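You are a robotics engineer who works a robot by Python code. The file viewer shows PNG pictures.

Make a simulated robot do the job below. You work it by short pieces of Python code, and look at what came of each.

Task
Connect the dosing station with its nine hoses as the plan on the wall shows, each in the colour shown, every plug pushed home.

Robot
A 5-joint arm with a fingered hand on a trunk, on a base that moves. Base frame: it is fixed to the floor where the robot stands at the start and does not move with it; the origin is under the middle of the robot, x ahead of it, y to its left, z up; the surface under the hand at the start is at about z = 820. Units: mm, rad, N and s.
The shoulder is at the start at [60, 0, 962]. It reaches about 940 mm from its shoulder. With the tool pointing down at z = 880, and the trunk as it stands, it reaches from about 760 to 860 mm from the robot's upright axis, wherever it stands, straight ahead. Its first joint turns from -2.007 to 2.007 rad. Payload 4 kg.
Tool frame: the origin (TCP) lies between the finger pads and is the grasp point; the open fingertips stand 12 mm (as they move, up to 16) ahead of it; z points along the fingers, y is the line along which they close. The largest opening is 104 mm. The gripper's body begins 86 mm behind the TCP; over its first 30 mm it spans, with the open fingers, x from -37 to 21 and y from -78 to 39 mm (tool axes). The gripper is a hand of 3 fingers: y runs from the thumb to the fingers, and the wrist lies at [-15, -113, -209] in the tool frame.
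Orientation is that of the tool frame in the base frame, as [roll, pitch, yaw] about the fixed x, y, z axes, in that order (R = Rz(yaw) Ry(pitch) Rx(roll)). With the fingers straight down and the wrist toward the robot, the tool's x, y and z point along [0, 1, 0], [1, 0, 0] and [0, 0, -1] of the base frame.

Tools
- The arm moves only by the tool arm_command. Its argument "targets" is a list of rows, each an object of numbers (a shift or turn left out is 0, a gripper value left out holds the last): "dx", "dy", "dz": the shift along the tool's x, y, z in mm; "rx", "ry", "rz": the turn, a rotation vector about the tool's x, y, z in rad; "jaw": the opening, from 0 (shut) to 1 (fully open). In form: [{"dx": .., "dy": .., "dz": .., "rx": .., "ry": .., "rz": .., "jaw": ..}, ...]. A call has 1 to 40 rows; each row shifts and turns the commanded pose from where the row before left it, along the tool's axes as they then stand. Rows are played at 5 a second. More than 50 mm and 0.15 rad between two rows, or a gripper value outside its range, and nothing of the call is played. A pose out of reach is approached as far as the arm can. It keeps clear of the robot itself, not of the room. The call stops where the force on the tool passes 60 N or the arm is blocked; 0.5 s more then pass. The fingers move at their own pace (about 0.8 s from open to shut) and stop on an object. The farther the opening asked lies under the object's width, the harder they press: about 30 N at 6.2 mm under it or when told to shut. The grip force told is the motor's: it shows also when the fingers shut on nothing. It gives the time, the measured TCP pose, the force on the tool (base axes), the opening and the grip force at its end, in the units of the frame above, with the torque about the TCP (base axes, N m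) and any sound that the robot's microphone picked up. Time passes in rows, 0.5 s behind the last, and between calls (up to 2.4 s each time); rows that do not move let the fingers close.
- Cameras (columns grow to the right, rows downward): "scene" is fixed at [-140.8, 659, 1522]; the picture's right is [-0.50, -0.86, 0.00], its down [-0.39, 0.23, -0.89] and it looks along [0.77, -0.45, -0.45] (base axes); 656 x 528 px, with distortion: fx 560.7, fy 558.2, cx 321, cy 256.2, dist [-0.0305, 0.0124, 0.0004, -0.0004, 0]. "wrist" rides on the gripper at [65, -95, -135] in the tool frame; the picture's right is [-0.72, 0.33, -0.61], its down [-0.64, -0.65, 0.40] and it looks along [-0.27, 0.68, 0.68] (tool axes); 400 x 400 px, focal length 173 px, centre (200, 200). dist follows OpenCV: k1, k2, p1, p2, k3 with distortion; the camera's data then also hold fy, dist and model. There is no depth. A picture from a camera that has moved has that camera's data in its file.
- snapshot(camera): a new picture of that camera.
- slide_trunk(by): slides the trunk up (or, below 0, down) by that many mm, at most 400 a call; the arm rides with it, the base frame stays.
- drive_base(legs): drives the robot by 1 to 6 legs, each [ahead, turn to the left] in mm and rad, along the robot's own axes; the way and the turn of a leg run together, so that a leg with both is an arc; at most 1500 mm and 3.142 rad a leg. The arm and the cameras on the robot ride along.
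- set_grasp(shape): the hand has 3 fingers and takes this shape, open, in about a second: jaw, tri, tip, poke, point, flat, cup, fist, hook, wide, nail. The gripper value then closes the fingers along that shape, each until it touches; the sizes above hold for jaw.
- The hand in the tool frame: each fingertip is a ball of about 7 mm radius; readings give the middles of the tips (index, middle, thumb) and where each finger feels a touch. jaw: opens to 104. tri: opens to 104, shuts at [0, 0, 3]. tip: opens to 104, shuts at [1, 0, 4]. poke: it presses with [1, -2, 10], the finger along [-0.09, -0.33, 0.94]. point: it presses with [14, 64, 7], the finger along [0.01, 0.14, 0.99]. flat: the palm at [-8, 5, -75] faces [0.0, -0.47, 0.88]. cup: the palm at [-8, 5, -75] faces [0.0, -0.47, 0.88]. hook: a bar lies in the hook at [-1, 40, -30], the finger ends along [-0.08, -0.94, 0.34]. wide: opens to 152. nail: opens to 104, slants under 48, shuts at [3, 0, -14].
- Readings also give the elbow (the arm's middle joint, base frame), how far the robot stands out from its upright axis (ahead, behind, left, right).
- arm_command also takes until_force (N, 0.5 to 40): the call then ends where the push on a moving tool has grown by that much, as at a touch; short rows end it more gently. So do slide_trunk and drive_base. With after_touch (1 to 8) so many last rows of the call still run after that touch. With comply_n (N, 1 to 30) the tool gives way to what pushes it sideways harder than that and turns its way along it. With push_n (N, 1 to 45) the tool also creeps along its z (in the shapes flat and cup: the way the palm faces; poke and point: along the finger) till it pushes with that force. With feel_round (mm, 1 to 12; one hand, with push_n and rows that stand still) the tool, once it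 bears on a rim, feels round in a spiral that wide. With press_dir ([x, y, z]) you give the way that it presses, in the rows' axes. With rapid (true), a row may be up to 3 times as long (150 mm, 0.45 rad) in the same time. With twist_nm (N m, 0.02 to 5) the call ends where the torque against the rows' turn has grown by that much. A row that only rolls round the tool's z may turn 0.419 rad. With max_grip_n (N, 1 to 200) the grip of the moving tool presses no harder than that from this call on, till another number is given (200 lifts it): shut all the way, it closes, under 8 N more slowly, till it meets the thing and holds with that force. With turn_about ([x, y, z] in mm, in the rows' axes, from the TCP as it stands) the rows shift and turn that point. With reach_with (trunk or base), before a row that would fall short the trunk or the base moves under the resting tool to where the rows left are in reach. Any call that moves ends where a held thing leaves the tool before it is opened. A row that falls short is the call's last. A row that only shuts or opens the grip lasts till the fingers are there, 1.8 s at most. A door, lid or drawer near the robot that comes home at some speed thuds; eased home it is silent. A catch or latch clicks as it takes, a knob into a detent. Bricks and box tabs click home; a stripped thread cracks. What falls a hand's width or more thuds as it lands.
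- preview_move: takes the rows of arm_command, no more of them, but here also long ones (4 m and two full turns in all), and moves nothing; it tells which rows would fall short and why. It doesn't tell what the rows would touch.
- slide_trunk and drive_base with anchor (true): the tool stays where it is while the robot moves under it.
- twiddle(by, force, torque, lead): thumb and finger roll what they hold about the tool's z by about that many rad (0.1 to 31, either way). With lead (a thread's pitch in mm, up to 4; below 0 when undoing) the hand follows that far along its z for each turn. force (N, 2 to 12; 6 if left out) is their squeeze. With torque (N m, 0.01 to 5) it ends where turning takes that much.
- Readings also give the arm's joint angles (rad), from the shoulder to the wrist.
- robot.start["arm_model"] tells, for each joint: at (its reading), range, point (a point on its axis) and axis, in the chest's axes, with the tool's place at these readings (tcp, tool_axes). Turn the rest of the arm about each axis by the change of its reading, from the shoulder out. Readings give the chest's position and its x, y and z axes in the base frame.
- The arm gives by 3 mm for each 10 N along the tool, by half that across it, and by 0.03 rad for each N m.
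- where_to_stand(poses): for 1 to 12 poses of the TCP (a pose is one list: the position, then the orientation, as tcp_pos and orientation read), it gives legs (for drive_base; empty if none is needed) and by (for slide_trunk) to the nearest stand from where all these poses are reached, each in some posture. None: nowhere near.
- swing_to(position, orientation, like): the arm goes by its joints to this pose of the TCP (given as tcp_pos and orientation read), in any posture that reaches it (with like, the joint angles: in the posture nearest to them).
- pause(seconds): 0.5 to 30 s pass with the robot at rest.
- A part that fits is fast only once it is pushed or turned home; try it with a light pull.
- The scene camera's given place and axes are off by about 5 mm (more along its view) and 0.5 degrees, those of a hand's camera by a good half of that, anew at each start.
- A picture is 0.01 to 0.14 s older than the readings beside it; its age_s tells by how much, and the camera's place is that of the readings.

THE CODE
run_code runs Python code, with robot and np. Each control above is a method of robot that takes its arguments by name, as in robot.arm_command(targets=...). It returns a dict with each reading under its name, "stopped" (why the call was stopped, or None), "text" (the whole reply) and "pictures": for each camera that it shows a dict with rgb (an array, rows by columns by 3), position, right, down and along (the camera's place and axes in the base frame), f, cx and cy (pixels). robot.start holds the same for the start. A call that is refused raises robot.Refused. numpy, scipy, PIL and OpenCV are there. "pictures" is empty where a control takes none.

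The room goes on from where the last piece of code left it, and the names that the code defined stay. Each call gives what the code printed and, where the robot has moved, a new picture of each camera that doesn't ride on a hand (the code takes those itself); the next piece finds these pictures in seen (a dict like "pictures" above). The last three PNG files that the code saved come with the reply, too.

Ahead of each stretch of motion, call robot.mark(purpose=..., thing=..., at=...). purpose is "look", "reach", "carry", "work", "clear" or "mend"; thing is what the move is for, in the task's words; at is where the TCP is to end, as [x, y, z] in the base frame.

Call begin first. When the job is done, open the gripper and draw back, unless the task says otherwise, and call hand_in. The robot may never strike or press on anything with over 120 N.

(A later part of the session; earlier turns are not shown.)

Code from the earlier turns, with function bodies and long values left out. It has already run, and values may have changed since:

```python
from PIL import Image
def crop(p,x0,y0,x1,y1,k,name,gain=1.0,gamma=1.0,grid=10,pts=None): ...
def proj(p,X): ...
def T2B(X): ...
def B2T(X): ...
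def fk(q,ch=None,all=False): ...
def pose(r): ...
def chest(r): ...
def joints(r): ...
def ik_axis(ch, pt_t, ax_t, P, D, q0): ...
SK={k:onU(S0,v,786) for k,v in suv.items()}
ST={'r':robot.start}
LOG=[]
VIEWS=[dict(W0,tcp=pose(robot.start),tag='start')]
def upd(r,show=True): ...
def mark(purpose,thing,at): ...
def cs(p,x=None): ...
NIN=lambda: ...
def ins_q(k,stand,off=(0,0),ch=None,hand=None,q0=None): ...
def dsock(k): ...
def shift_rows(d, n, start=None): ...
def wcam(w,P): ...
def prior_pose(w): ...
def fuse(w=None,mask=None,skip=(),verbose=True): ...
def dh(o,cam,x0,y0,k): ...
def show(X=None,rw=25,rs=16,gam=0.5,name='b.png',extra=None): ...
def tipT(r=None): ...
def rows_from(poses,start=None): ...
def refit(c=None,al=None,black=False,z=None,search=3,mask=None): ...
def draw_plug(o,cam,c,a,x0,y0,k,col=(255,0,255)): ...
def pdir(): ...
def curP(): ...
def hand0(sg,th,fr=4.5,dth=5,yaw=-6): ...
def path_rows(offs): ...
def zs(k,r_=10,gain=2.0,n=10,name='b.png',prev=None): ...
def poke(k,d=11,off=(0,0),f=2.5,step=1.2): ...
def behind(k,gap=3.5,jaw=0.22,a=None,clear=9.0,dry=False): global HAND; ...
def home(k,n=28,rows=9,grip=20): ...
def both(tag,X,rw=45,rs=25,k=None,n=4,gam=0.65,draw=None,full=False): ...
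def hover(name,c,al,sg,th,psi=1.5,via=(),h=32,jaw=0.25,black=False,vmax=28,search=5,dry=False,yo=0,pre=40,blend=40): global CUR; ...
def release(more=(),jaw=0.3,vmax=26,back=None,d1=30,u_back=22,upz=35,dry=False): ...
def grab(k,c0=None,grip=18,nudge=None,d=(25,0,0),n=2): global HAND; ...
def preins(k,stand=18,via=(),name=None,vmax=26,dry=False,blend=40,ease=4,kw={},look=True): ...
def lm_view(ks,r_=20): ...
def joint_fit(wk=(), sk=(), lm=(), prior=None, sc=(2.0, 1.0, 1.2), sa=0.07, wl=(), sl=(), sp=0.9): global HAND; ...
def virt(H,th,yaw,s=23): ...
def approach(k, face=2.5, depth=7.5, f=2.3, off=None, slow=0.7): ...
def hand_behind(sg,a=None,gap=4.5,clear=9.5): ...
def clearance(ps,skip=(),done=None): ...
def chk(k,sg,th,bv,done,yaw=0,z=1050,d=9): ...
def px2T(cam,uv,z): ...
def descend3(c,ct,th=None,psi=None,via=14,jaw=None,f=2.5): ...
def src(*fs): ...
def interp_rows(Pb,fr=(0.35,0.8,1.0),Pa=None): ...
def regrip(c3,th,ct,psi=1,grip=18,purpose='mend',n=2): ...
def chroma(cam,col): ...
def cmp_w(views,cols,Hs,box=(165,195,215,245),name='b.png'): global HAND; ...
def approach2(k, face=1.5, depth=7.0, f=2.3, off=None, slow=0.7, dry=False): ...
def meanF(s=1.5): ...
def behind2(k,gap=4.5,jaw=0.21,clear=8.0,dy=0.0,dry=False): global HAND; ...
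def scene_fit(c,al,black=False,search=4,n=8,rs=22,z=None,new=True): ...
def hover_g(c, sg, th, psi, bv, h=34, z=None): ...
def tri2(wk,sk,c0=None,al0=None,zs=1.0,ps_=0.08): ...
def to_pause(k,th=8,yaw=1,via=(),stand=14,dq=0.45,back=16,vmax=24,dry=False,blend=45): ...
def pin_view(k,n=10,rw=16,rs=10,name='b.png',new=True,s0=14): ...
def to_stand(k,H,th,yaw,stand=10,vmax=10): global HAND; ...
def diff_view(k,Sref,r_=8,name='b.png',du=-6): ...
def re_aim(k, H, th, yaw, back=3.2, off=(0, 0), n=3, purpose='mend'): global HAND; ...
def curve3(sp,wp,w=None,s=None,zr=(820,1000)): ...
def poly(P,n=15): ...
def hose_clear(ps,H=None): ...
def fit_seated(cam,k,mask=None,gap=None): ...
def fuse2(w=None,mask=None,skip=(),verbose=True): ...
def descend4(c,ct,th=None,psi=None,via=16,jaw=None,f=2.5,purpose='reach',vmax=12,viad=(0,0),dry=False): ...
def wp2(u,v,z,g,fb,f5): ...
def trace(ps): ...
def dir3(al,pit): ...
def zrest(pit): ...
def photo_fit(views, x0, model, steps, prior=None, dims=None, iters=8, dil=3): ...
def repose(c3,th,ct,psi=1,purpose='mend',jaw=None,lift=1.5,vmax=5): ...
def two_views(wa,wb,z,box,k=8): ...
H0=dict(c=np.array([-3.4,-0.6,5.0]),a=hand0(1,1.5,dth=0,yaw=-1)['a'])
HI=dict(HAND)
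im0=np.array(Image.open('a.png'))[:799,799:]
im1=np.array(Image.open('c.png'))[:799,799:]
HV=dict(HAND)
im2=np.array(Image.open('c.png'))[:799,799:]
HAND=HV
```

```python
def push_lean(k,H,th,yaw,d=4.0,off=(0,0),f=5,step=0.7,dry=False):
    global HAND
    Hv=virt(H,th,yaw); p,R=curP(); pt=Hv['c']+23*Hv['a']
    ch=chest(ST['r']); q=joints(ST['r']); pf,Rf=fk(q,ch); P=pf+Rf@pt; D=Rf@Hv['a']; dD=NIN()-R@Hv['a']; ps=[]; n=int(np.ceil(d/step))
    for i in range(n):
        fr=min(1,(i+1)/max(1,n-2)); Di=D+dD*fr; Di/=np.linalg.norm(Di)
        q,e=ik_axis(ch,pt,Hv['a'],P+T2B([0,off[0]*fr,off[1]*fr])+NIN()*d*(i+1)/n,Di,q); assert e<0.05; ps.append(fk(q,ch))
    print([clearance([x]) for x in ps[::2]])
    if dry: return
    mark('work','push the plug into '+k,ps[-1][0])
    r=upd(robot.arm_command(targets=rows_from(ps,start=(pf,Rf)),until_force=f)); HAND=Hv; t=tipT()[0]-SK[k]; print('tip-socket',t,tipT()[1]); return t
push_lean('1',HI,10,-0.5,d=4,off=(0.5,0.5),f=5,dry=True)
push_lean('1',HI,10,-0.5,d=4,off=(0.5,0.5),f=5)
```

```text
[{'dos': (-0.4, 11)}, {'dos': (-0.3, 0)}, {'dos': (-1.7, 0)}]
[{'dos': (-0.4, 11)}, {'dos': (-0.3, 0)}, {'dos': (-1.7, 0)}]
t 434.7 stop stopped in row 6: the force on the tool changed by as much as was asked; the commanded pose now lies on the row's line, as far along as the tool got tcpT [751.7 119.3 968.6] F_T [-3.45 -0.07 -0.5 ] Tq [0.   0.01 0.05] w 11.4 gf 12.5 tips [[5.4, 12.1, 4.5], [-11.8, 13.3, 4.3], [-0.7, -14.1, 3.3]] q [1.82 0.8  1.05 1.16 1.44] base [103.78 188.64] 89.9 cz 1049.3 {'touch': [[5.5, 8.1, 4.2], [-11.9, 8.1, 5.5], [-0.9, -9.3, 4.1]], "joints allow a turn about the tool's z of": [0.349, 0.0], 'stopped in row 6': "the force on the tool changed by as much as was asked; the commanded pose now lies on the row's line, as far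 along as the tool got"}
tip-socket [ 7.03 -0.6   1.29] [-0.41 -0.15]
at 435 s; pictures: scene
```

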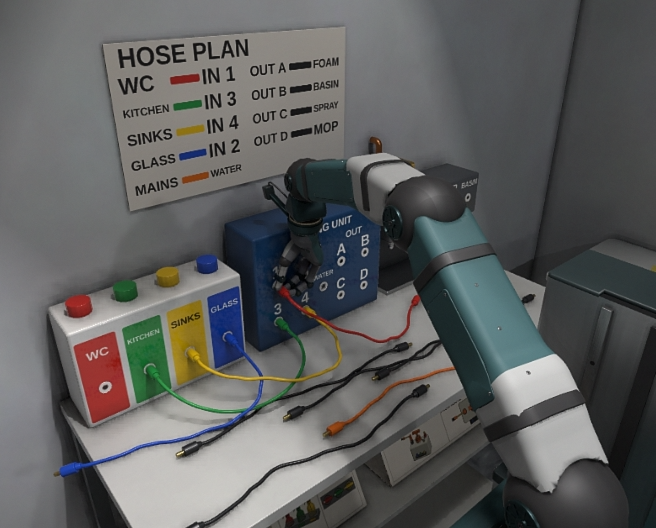

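```python
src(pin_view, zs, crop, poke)
pin_view('1')
```

```text
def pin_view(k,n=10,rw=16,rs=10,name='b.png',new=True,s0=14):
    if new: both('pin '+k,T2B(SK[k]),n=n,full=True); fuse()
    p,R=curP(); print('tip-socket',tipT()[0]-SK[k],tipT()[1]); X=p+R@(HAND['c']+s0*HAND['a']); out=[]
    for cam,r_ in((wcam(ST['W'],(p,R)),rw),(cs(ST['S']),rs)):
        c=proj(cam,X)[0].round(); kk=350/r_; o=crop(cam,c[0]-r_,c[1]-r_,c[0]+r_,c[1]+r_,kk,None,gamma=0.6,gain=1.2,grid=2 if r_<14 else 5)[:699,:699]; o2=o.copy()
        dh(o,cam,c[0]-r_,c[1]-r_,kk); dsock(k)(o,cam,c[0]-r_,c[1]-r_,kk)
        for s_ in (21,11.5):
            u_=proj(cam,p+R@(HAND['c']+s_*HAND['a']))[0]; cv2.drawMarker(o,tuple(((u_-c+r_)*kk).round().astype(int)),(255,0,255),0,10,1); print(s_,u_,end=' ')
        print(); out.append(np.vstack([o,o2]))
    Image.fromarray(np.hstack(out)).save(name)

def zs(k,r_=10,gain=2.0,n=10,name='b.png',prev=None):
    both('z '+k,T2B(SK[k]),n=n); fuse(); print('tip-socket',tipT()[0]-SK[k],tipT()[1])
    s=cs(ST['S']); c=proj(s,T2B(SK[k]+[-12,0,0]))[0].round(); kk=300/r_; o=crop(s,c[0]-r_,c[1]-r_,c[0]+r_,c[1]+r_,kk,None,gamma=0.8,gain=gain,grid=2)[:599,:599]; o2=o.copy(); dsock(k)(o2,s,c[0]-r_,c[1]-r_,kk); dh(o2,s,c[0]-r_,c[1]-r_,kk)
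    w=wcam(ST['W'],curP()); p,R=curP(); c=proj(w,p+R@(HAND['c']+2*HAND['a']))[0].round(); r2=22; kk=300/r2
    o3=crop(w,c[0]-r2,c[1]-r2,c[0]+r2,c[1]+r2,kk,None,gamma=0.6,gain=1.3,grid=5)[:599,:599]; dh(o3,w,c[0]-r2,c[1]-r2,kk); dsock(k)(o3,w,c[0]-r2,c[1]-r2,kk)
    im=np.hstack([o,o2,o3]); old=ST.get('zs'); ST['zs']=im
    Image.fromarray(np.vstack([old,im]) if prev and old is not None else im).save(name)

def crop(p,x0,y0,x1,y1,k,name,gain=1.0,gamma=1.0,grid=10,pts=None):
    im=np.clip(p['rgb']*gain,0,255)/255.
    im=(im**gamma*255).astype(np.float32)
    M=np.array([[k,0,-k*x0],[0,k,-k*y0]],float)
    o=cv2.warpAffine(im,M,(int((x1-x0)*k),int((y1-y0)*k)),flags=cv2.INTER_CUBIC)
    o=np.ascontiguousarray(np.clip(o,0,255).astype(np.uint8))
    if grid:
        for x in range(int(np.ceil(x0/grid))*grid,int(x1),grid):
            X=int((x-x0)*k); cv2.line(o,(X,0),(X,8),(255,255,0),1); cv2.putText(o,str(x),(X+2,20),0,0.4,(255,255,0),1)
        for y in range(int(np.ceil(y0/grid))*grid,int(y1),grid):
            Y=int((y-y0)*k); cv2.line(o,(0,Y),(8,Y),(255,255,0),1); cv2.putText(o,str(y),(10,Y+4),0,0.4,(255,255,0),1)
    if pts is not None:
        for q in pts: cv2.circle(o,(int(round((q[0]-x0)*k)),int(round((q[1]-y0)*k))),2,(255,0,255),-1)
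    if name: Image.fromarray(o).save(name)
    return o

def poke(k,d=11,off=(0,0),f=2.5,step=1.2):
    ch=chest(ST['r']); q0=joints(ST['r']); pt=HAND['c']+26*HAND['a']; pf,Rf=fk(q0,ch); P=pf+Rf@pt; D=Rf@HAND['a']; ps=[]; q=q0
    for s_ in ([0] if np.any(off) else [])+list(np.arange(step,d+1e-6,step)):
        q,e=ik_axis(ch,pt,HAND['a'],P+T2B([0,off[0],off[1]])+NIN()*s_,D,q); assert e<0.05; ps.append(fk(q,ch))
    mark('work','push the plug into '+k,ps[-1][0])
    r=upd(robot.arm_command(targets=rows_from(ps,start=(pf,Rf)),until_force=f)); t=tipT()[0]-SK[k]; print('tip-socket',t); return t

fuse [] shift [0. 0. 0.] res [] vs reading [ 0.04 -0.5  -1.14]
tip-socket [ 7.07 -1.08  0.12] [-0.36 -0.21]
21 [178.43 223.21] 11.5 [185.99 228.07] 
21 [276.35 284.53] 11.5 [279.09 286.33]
at 435 s; pictures: a.png, b.png
```

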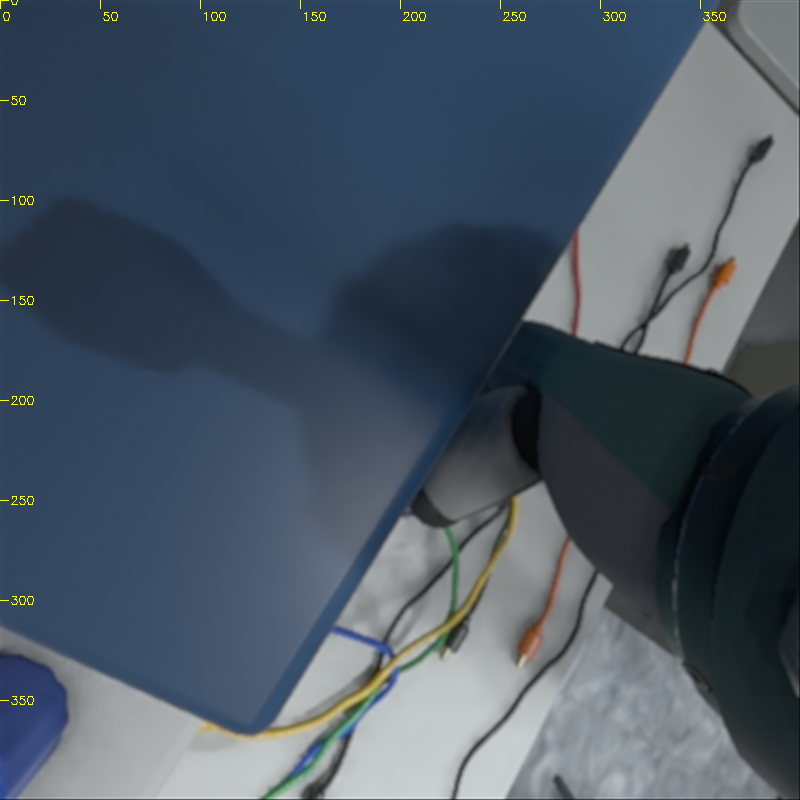

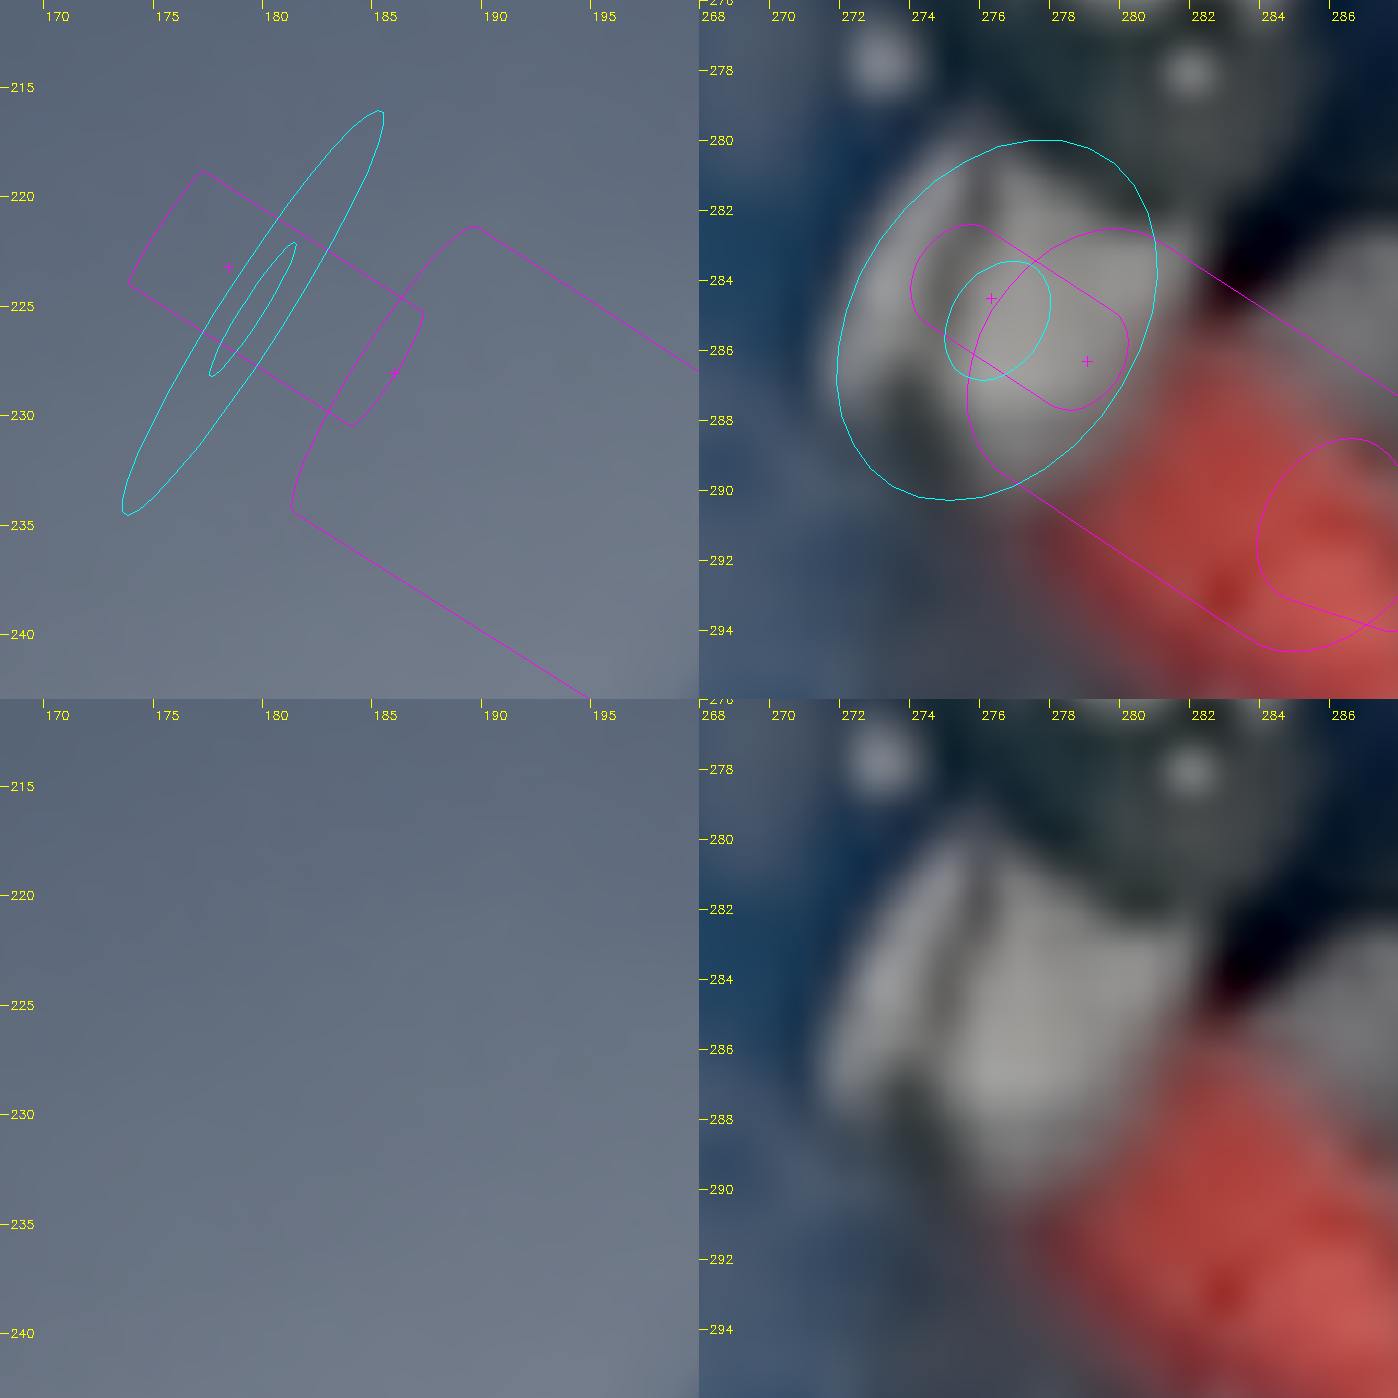

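```python
poke('1',d=3.5,f=6,step=0.7); print(meanF.__doc__)
```

```text
t 436.5 stop stopped in row 5: the force on the tool changed by as much as was asked; the commanded pose now lies on the row's line, as far along as the tool got tcpT [752.19 119.84 966.6 ] F_T [-5.41 -0.98 -0.4 ] Tq [-0.02  0.    0.  ] w 11.2 gf 12.3 tips [[5.4, 12.1, 4.5], [-11.8, 13.3, 4.3], [-0.7, -14.1, 3.3]] q [1.82 0.81 1.04 1.17 1.44] base [103.78 188.64] 89.9 cz 1049.3 {'touch': [[5.4, 8.0, 4.8], [-12.2, 8.7, 5.0], [-1.5, -7.0, 4.5]], "joints allow a turn about the tool's z of": [0.349, 0.0], 'stopped in row 5': "the force on the tool changed by as much as was asked; the commanded pose now lies on the row's line, as far along as the tool got"}
tip-socket [ 7.51 -0.05 -0.83]
None
at 436 s; pictures: scene
```

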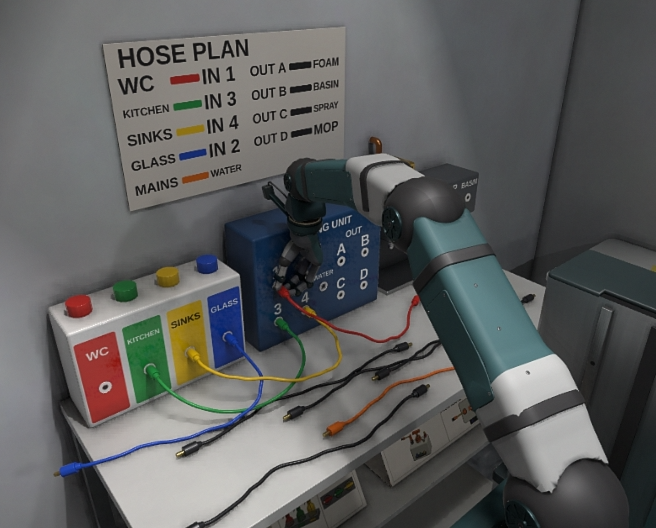

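```python
for r_ in LOG:
    p_,R_=pose(r_); t_=B2T(p_)
    if t_[0]>738 and t_[2]>870:
        print(r_['t'],t_,'F',B2T(r_['force']),'Tq',B2T(r_['wrist_torque']),'w',r_['width'],'x',B2T(R_[:,0]).round(2),r_.get('heard',''),(r_['stopped'] or '')[:20])
print({k:v for k,v in SK.items()})
```

```text
37.8 [741.34 244.56 896.9 ] F [-3.17  1.1   1.4 ] Tq [0.02 0.05 0.02] w 7.5 x [-0.93 -0.17 -0.33]  stopped in row 8: th
41.6 [746.41 244.59 897.8 ] F [-22.8    2.42   0.6 ] Tq [-0.06  0.15  0.07] w 7.6 x [-0.93 -0.17 -0.33] snap 
42.9 [745.96 244.96 898.4 ] F [-7.6  3.2 -0.5] Tq [0.01 0.05 0.07] w 7.6 x [-0.93 -0.17 -0.33]  
43.8 [744.92 245.43 899.3 ] F [1.57 0.36 1.  ] Tq [0.03 0.04 0.06] w 7.4 x [-0.93 -0.17 -0.34]  
44.5 [744.6  245.37 899.2 ] F [ 4.23  1.17 -0.2 ] Tq [-0.01  0.    0.06] w 7.3 x [-0.93 -0.17 -0.34]  
132.9 [740.69 403.74 895.7 ] F [-0.11  0.62 -0.5 ] Tq [ 0.03 -0.01 -0.03] w 8.2 x [ 0.91 -0.42  0.03]  stopped in row 9: th
141.4 [749.63 402.66 896.  ] F [-0.98  0.86 -0.4 ] Tq [0.   0.   0.05] w 0.2 x [ 0.91 -0.42  0.03]  stopped in row 4: it
180.8 [747.44 399.66 899.1 ] F [-1.43 -1.4  -0.1 ] Tq [ 0.01 -0.    0.  ] w 10.5 x [ 0.95 -0.28  0.11]  stopped in row 14: t
182.6 [757.63 400.1  899.8 ] F [-16.32  -0.81   0.8 ] Tq [-0.03  0.14 -0.03] w 11.5 x [ 0.95 -0.28  0.1 ]  
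185.9 [750.3  398.51 898.6 ] F [-0.25 -0.97 -0.1 ] Tq [ 0.01 -0.02  0.03] w 11.6 x [ 0.95 -0.28  0.11]  
188.1 [754.74 399.74 898.9 ] F [-24.75  -2.34   0.6 ] Tq [-0.04  0.24 -0.13] w 10.0 x [ 0.95 -0.28  0.09]  
194.9 [738.78 399.28 898.2 ] F [-26.39  -4.42   0.3 ] Tq [-0.01  0.13  0.02] w 0.1 x [ 0.95 -0.29  0.1 ] snap 
226.2 [739.63 123.7  881.  ] F [-1.28  0.91  0.  ] Tq [ 0.04 -0.01  0.  ] w 10.7 x [-0.97 -0.19 -0.18]  stopped in row 12: t
227.2 [740.29 124.71 881.6 ] F [-2.23  1.26 -0.2 ] Tq [ 0.01  0.02 -0.02] w 10.7 x [-0.97 -0.19 -0.18]  
228.2 [739.71 121.57 879.2 ] F [-2.82  0.74  0.7 ] Tq [ 0.01 -0.03  0.  ] w 10.4 x [-0.97 -0.19 -0.18]  
229.8 [739.5  125.44 882.6 ] F [-1.88 -1.02 -0.4 ] Tq [ 0.01  0.01 -0.06] w 10.0 x [-0.97 -0.18 -0.18]  
232.6 [742.05 126.26 883.5 ] F [-1.08 -0.44  0.8 ] Tq [-0.04 -0.01  0.  ] w 10.9 x [-0.97 -0.18 -0.18]  stopped in row 7: th
234.1 [744.09 126.35 883.4 ] F [2.17 0.27 0.2 ] Tq [-0.03 -0.03 -0.03] w 10.8 x [-0.97 -0.18 -0.18]  stopped in row 4: th
235.6 [748.87 125.21 882.5 ] F [-7.34  1.64 -0.7 ] Tq [-0.01  0.03 -0.01] w 10.8 x [-0.97 -0.19 -0.18]  
261.5 [748.54 320.46 896.7 ] F [-1.28 -0.41 -0.3 ] Tq [-0.02 -0.04  0.03] w 13.7 x [ 0.98 -0.16  0.11]  stopped in row 14: t
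263.1 [749.22 320.96 895.9 ] F [-5.44 -1.79  2.  ] Tq [ 0.03 -0.   -0.01] w 13.8 x [ 0.98 -0.16  0.11]  stopped in row 5: th
264.2 [749.58 319.99 898.5 ] F [-5.54  0.15  0.4 ] Tq [-0.    0.05  0.06] w 13.4 x [ 0.98 -0.16  0.11]  
270.2 [743.51 317.39 899.6 ] F [-0.28  0.14 -0.5 ] Tq [0.05 0.01 0.07] w 10.3 x [ 0.9  -0.39  0.18]  
274.3 [746.26 318.18 896.4 ] F [-2.21 -0.57 -0.1 ] Tq [-0.02  0.02  0.03] w 10.2 x [ 0.9  -0.39  0.18]  stopped in row 8: th
295.4 [749.99 322.66 897.  ] F [-1.48 -0.38 -0.7 ] Tq [0.   0.   0.05] w 11.8 x [ 0.99 -0.08  0.1 ]  stopped in row 14: t
296.5 [752.93 323.32 896.7 ] F [-8.08 -2.49 -1.4 ] Tq [0.01 0.03 0.  ] w 11.8 x [ 0.99 -0.07  0.1 ]  
297.4 [753.92 321.24 896.4 ] F [-9.57 -1.05  0.1 ] Tq [ 0.01  0.05 -0.02] w 11.7 x [ 0.99 -0.07  0.1 ]  
305.6 [738.96 319.41 900.1 ] F [-31.3   -6.08   0.5 ] Tq [-0.01  0.3  -0.03] w 0.1 x [ 0.99 -0.07  0.09] snap 
333.3 [740.18  55.31 882.8 ] F [-0.94 -0.87 -0.4 ] Tq [ 0.05  0.03 -0.01] w 5.3 x [-0.96 -0.18 -0.2 ]  stopped in row 12: t
336.3 [741.7  56.7 880.1] F [ 0.27 -0.24 -0.8 ] Tq [ 0.03 -0.01 -0.03] w 5.3 x [-0.96 -0.18 -0.2 ]  stopped in row 5: th
337.9 [745.38  56.94 881.1 ] F [-3.71 -0.44 -2.2 ] Tq [ 0.    0.03 -0.01] w 5.1 x [-0.96 -0.18 -0.2 ]  
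339.4 [747.87  55.34 880.6 ] F [-6.34  0.88 -1.9 ] Tq [-0.01  0.   -0.04] w 5.3 x [-0.96 -0.18 -0.2 ]  
367.5 [747.2  120.31 967.3 ] F [-1.04 -0.85 -0.7 ] Tq [ 0.01 -0.03  0.01] w 9.6 x [ 0.99 -0.11  0.09]  stopped in row 7: th
369.6 [741.74 120.34 968.5 ] F [-0.37  0.87 -0.5 ] Tq [ 0.01 -0.02  0.01] w 8.5 x [ 1.   -0.08  0.03]  
432.8 [751.01 118.1  967.4 ] F [-3.13  0.69  0.4 ] Tq [ 0.   -0.06  0.  ] w 9.5 x [ 0.99 -0.08  0.08]  
434.7 [751.7 119.3 968.6] F [-3.45 -0.07 -0.5 ] Tq [0.   0.01 0.05] w 11.4 x [ 0.98 -0.12  0.13]  stopped in row 6: th
436.5 [752.19 119.84 966.6 ] F [-5.41 -0.98 -0.4 ] Tq [-0.02  0.    0.  ] w 11.2 x [ 0.99 -0.11  0.13]  stopped in row 5: th
{'WC': array([770.13, 482.03, 895.66]), 'KITCHEN': array([769.67, 402.12, 895.66]), 'SINKS': array([769.21, 322.19, 895.66]), 'GLASS': array([768.75, 242.29, 895.67]), '1': array([768.33, 122.17, 965.54]), '2': array([767.93,  52.35, 965.54]), '3': array([768.33, 122.2 , 880.45]), '4': array([767.93,  52.37, 880.44]), 'WATER': array([767.64,   2.4 , 920.54]), 'A': array([767.35, -47.65, 965.54]), 'B': array([ 766.95, -117.5 ,  965.54]), 'C': array([767.35, -47.64, 880.43]), 'D': array([ 766.95, -117.5 ,  880.46]), 'MAINS': array([ 766.28, -232.51, 1098.35]), 'SPRAY': array([ 766.14, -237.52, 1010.47]), 'FOAM': array([ 765.69, -316.9 , 1010.46]), 'MOP': array([ 765.22, -397.02, 1010.46]), 'BASIN': array([ 764.76, -476.96, 1010.46])}
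at 436 s; pictures: none, as the robot has not moved
```

```python
both('z 1',T2B(SK['1']),n=16); fuse()
s_=cs(ST['S']); c_=proj(s_,T2B(SK['1']+[-16,0,0]))[0].round(); r_=22; kk_=450/r_
o_=crop(s_,c_[0]-r_,c_[1]-r_,c_[0]+r_,c_[1]+r_,kk_,None,gamma=0.7,gain=1.4,grid=5); o2_=o_.copy(); dsock('1')(o2_,s_,c_[0]-r_,c_[1]-r_,kk_); dh(o2_,s_,c_[0]-r_,c_[1]-r_,kk_)
Image.fromarray(np.hstack([o_,o2_])).save('b.png')
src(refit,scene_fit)
```

```text
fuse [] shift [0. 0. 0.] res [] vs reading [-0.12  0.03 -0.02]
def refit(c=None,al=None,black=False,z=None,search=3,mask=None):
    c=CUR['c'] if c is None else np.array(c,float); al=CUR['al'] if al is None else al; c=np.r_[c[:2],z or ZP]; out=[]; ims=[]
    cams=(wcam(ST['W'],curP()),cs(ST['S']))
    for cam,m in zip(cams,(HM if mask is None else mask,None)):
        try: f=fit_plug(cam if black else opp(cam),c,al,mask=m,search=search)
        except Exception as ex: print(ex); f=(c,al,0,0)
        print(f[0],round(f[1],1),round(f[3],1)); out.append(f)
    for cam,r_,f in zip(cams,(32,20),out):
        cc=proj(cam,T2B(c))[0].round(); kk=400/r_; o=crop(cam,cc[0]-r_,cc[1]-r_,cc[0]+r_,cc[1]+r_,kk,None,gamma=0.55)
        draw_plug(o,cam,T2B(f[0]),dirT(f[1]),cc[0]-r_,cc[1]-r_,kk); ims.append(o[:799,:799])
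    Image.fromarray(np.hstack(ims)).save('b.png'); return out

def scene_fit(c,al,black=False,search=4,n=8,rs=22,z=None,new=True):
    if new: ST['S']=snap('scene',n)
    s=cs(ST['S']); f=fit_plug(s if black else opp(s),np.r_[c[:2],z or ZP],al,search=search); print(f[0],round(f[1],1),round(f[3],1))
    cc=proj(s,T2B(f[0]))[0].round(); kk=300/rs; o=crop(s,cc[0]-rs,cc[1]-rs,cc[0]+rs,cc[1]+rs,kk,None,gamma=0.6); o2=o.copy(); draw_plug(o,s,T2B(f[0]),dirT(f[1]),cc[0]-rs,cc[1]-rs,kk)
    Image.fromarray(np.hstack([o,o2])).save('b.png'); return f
at 436 s; pictures: b.png
```

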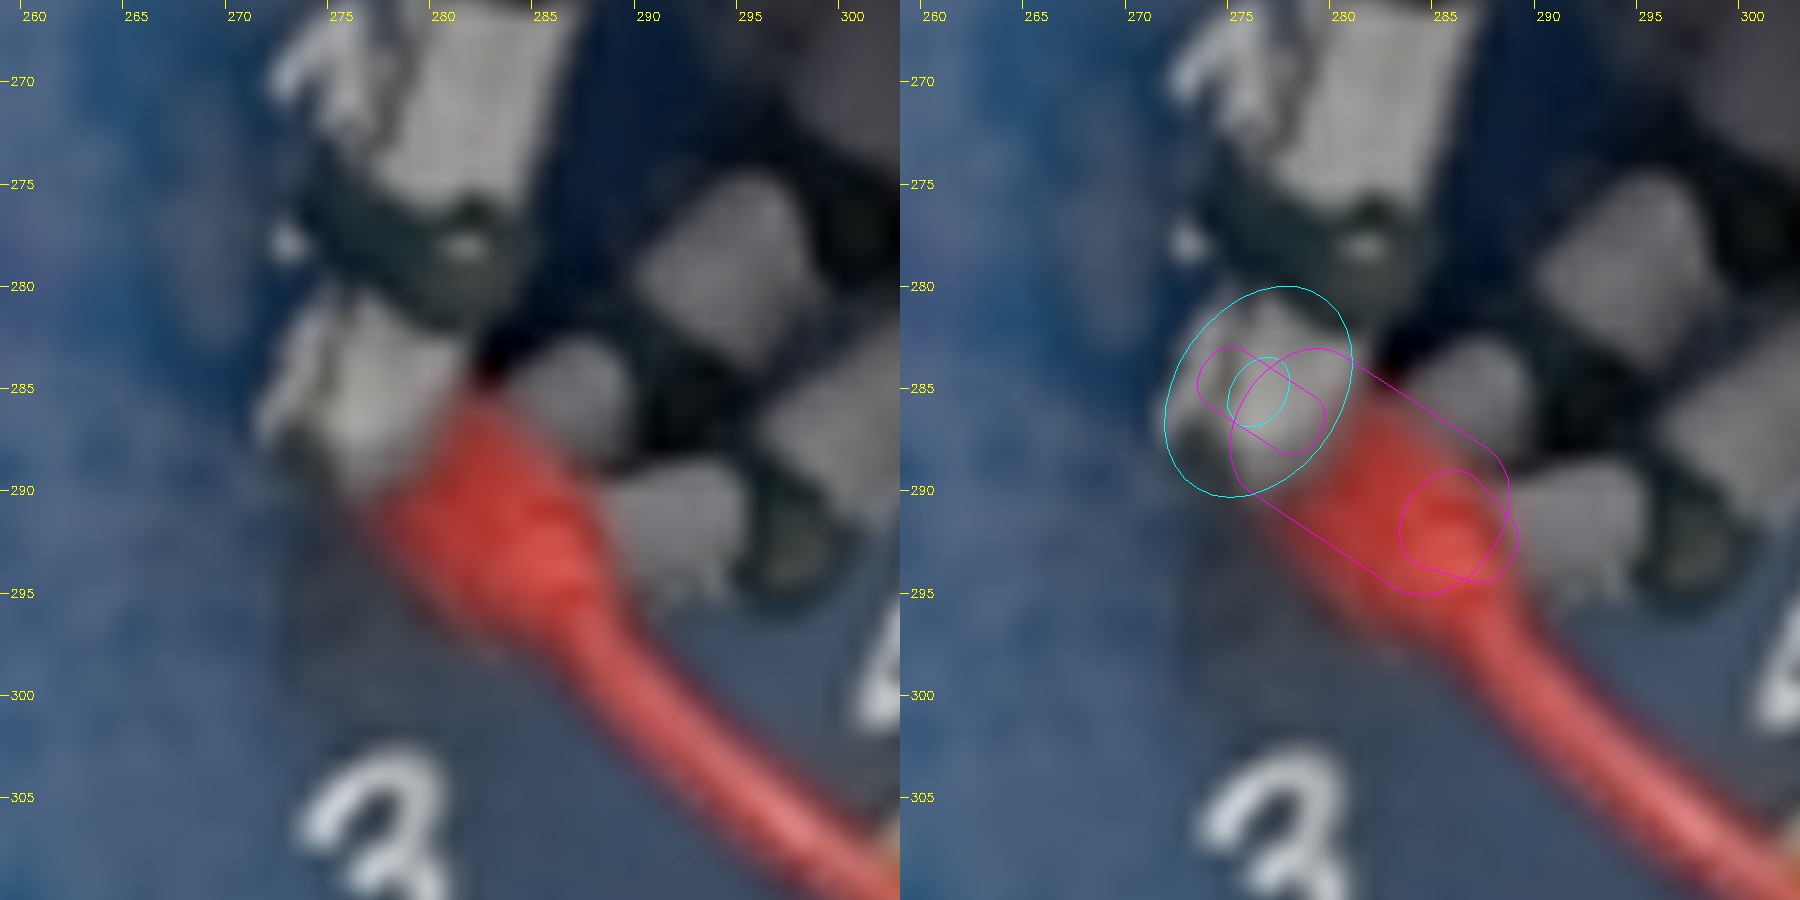

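```python
poke('1',d=2.1,f=5,step=0.7)
behind2('1',dry=True)
```

```text
t 437.2 stop None tcpT [752.58 119.78 966.5 ] F_T [-8.22 -0.14  1.5 ] Tq [-0.04  0.05  0.05] w 11.2 gf 12.4 tips [[5.4, 12.1, 4.5], [-11.8, 13.3, 4.3], [-0.7, -14.1, 3.3]] q [1.82 0.81 1.03 1.18 1.44] base [103.78 188.64] 89.9 cz 1051.1 {'touch': [[5.0, 8.1, 3.3], [-12.0, 7.8, 5.2], [-0.5, -8.7, 3.7]], "joints allow a turn about the tool's z of": [0.349, 0.0]}
tip-socket [ 7.89 -0.01 -1.02]
to [725.28 121.97 968.88] 6 {} {'dos': (20.9, 0)}
at 437 s; pictures: scene
```

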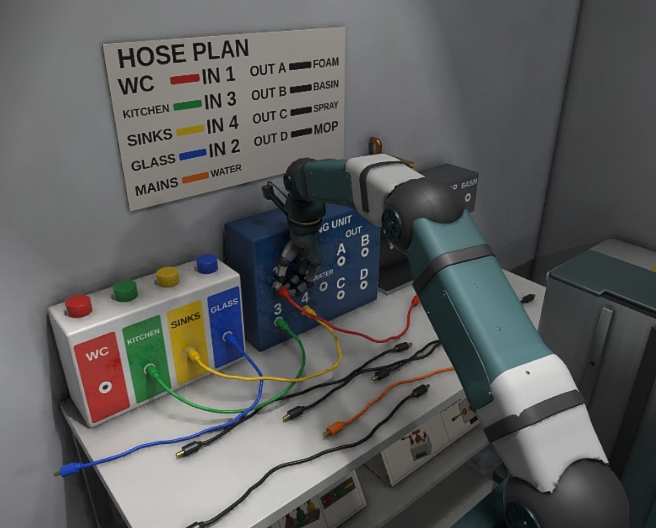

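```python
behind2('1')
def sview(k,r_=22,n=10,du=-16,gain=1.4,wr=45,name='b.png',dz=0):
    both('z '+k,T2B(SK[k]),n=n); fuse(); ims=[]
    for cam,rr,g_ in ((cs(ST['S']),r_,gain),(wcam(ST['W'],curP()),wr,1.2)):
        c_=proj(cam,T2B(SK[k]+[du,0,dz]))[0].round(); kk_=250/rr
        o_=crop(cam,c_[0]-rr,c_[1]-rr,c_[0]+rr,c_[1]+rr,kk_,None,gamma=0.7,gain=g_,grid=5 if rr<30 else 10)[:499,:499]; o2_=o_.copy(); dsock(k)(o2_,cam,c_[0]-rr,c_[1]-rr,kk_)
        draw_plug(o2_,cam,T2B(SK[k])-NIN()*12,NIN(),c_[0]-rr,c_[1]-rr,kk_); ims.append(np.vstack([o_,o2_]))
    Image.fromarray(np.hstack(ims)).save(name)
sview('1'); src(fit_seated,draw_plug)
```

```text
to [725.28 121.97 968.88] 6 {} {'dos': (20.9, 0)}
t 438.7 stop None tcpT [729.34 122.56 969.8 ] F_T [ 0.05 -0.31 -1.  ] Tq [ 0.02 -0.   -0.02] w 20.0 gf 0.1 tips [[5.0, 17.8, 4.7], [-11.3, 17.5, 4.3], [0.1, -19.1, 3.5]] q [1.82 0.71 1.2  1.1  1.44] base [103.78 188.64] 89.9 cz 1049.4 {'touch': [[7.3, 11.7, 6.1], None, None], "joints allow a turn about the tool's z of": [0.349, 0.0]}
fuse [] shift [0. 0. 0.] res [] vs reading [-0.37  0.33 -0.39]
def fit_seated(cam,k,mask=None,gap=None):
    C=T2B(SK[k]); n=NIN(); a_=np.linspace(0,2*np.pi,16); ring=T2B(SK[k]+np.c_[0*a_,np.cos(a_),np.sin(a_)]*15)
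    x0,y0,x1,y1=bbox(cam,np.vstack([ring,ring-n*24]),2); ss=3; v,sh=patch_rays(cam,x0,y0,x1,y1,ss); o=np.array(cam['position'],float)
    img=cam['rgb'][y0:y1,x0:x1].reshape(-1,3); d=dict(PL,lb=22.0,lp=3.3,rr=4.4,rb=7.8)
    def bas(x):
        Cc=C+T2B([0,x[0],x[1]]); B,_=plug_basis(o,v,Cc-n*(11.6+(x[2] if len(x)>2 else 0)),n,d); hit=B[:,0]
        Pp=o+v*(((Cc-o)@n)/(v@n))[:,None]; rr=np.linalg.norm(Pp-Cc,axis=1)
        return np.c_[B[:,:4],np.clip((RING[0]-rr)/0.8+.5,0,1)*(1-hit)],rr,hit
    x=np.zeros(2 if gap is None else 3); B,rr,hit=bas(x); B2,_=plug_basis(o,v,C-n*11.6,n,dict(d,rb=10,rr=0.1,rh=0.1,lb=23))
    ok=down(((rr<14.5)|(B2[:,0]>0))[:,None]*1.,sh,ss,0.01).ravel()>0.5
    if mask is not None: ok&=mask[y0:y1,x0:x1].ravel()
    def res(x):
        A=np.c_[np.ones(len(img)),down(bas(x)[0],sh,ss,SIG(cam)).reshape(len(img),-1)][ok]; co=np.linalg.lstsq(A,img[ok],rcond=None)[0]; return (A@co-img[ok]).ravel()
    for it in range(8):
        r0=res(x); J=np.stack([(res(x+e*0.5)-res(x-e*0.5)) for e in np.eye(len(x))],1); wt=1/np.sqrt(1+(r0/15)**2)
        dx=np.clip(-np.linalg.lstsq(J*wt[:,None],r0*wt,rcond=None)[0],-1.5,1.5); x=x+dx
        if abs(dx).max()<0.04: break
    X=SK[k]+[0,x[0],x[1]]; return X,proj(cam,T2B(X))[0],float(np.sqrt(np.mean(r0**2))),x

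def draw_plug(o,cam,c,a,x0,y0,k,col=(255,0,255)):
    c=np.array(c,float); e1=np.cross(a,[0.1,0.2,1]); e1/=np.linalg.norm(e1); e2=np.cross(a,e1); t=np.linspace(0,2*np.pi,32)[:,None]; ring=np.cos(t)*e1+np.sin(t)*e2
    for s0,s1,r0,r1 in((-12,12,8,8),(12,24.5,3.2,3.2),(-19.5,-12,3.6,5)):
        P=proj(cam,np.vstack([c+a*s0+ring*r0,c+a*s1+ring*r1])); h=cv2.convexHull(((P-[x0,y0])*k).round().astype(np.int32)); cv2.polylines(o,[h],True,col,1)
at 439 s; pictures: scene, b.png
```

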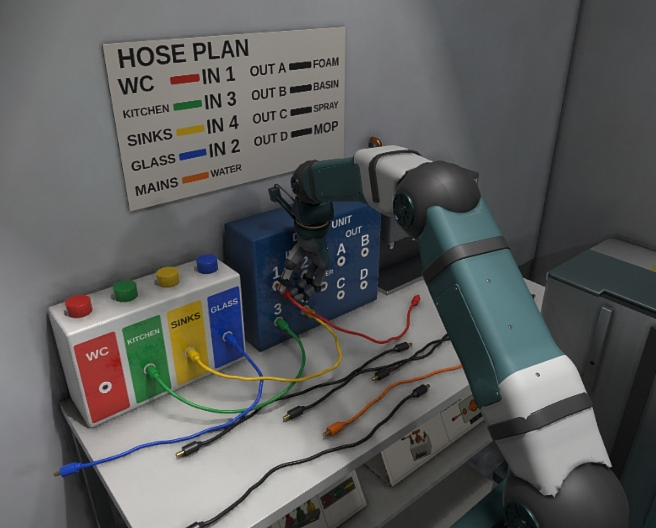

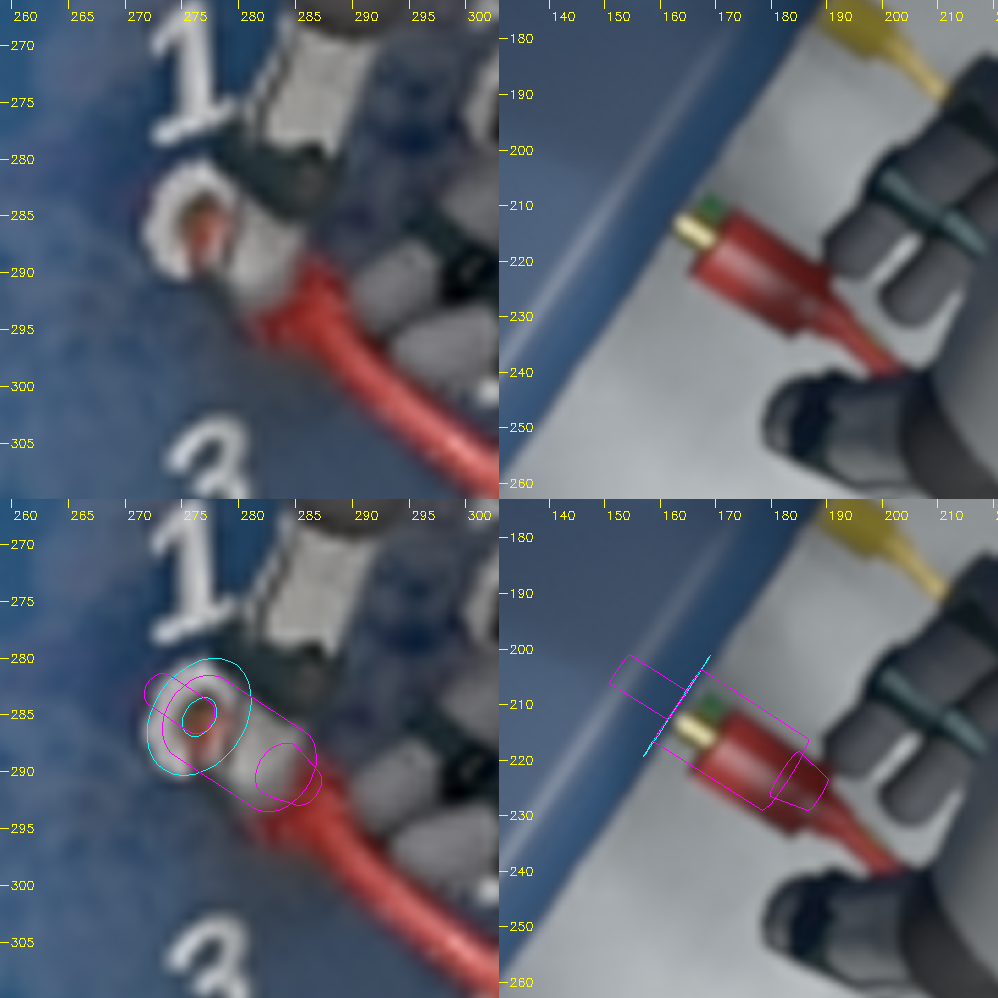

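```python
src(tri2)
w_=wcam(ST['W'],curP()); s_=cs(ST['S'])
def tri_px(cams,uvs):
    A=np.zeros((3,3)); b=np.zeros(3)
    for cam,uv in zip(cams,uvs):
        X0=px2T(cam,np.array(uv,float),z=800.); X1=px2T(cam,np.array(uv,float),z=1000.); X0=np.ravel(X0); X1=np.ravel(X1); d=(X1-X0)/np.linalg.norm(X1-X0); M=np.eye(3)-np.outer(d,d); A+=M; b+=M@X0
    X=np.linalg.solve(A,b); return X,[proj(c,T2B(X))[0].round(1) for c in cams]
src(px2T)
p_,R_=curP()
for uvw,uvs in (((186.5,227.2),(285.6,292.6)),((191.5,231.5),(287.3,294.2)),((200,240),(290,297.5))):
    X_,pp_=tri_px((w_,s_),(uvw,uvs)); print(X_,X_-SK['1'],pp_,'tool',R_.T@(T2B(X_)-p_))
print(B2T(R_[:,0]),B2T(R_[:,1]),B2T(R_[:,2]))
```

```text
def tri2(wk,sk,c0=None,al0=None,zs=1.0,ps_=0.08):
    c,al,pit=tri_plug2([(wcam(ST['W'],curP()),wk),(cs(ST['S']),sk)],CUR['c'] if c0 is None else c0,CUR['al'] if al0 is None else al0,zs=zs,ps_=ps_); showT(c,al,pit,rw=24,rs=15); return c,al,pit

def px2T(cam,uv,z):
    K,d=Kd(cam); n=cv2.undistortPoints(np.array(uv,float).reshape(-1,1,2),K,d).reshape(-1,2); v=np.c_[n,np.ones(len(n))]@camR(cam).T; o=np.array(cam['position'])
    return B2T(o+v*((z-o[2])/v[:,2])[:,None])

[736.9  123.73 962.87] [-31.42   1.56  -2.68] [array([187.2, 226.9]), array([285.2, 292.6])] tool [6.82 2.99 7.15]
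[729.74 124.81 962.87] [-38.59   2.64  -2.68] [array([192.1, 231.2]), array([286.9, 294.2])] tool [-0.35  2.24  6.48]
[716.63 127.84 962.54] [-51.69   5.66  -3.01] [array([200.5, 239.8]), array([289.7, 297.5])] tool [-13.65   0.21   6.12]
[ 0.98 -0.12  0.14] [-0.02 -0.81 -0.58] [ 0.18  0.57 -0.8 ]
at 439 s; pictures: none, as the robot has not moved
```

```python
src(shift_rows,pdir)
p_,R_=curP(); d_=-NIN()*7.0+R_[:,2]*2.0+R_[:,1]*0.5
mark('work','push the plug home in IN1',p_+d_)
r_=upd(robot.arm_command(targets=shift_rows(d_,1)))
r_=home('1',n=30,rows=8)
```

```text
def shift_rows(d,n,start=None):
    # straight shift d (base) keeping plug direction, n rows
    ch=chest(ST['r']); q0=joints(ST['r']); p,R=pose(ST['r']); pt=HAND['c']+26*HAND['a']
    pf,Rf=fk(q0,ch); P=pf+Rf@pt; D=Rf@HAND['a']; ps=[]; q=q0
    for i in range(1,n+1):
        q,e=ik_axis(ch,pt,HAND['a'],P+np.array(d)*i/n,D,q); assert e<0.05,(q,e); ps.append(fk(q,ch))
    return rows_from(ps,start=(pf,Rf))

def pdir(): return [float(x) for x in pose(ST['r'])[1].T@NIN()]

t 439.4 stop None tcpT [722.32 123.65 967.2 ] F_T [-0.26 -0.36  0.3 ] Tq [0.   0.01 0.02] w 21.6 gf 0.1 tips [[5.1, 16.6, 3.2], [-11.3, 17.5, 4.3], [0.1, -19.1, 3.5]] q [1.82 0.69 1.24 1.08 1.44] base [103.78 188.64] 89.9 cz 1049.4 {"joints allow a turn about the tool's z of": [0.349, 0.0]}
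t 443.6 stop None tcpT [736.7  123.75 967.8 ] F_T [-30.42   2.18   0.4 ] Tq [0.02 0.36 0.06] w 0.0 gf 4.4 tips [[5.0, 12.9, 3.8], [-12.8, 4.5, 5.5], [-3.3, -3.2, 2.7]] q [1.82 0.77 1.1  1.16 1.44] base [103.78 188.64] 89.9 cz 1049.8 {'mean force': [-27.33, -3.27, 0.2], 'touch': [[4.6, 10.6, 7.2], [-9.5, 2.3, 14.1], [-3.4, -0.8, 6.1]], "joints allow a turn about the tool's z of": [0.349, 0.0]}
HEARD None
at 444 s; pictures: scene
```

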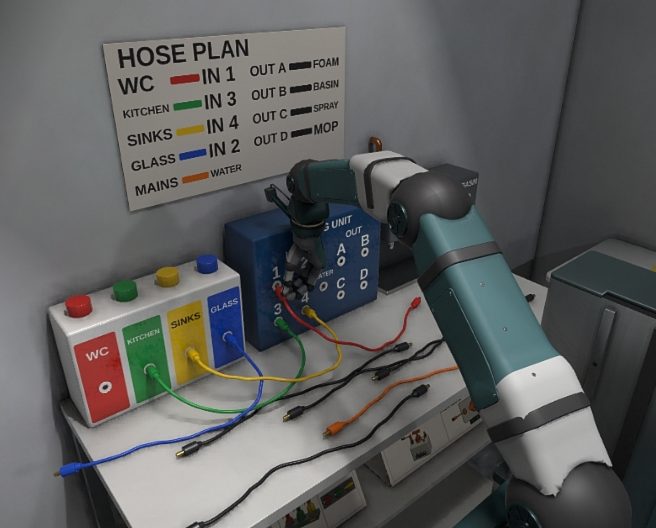

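```python
sview('1',wr=35)
for r_ in LOG:
    p_,R_=pose(r_); t_=B2T(p_)
    if t_[0]>700 and t_[2]>870 and abs(B2T(r_['force'])[0])>18:
        print(r_['t'],t_,'F',B2T(r_['force']),'Tq',B2T(r_['wrist_torque']),'w',r_['width'],r_['fingertips'],r_.get('touch'),r_.get('heard',''),r_['gripper_force'])
```

```text
fuse [] shift [0. 0. 0.] res [] vs reading [ 0.65 -0.11 -0.52]
41.6 [746.41 244.59 897.8 ] F [-22.8    2.42   0.6 ] Tq [-0.06  0.15  0.07] w 7.6 [[4.1, 9.2, 3.0], [-10.7, 12.4, 4.1], [-3.5, -10.3, 1.1]] [[2.8, 6.8, 4.0], [-9.8, 8.2, 6.0], [-3.4, -6.7, 3.9]] snap 24.8
188.1 [754.74 399.74 898.9 ] F [-24.75  -2.34   0.6 ] Tq [-0.04  0.24 -0.13] w 10.0 [[7.6, 11.1, 4.7], [-11.5, 13.5, 3.7], [-2.9, -10.6, 1.9]] [[6.7, 6.8, 4.7], [-9.1, 10.8, 4.3], [-1.8, -7.7, 3.1]]  25.8
194.9 [738.78 399.28 898.2 ] F [-26.39  -4.42   0.3 ] Tq [-0.01  0.13  0.02] w 0.1 [[6.1, 7.2, 4.9], [-10.8, 6.6, 5.4], [-5.2, -11.1, 4.4]] [[6.4, 4.0, 6.4], None, [-0.8, -5.4, 6.2]] snap 5.3
241.8 [731.99 124.68 882.4 ] F [-26.9    4.67  -0.2 ] Tq [0.02 0.18 0.03] w 0.0 [[6.6, 7.5, 4.9], [-11.1, 9.0, 2.7], [1.9, -8.8, 4.2]] [None, [-13.4, 5.8, 4.6], [-2.9, -5.5, 5.1]] snap 20.1
302.8 [734.68 319.87 896.5 ] F [-26.19  -2.52   0.6 ] Tq [-0.01  0.21  0.  ] w 0.1 [[2.5, 9.9, 4.5], [-14.6, 5.6, 6.2], [-4.6, -8.7, 4.5]] [[6.0, 8.3, 5.0], None, [-2.0, -3.0, 4.9]]  19.3
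304.2 [736.32 319.31 896.5 ] F [-34.47  -3.67  -0.4 ] Tq [ 0.01  0.27 -0.05] w 0.1 [[2.5, 9.9, 4.5], [-14.6, 5.6, 6.2], [-5.3, -7.4, 4.3]] [[6.1, 7.9, 4.8], None, [-2.5, -3.4, 4.8]]  19.7
305.6 [738.96 319.41 900.1 ] F [-31.3   -6.08   0.5 ] Tq [-0.01  0.3  -0.03] w 0.1 [[2.5, 9.9, 4.5], [-14.6, 5.6, 6.2], [-5.3, -7.4, 4.3]] [[6.3, 7.8, 4.4], None, [-2.1, -2.9, 5.1]] snap 20.2
345.2 [733.67  53.18 883.6 ] F [-28.56   7.05  -0.1 ] Tq [-0.    0.12  0.02] w 0.1 [[7.2, 2.4, 4.2], [-11.2, 11.1, 4.5], [3.1, -8.0, 4.7]] [None, [-10.8, 7.2, 4.6], [-1.6, -5.1, 4.5]] snap 19.6
443.6 [736.7  123.75 967.8 ] F [-30.42   2.18   0.4 ] Tq [0.02 0.36 0.06] w 0.0 [[5.0, 12.9, 3.8], [-12.8, 4.5, 5.5], [-3.3, -3.2, 2.7]] [[4.6, 10.6, 7.2], [-9.5, 2.3, 14.1], [-3.4, -0.8, 6.1]]  4.4
at 444 s; pictures: b.png
```

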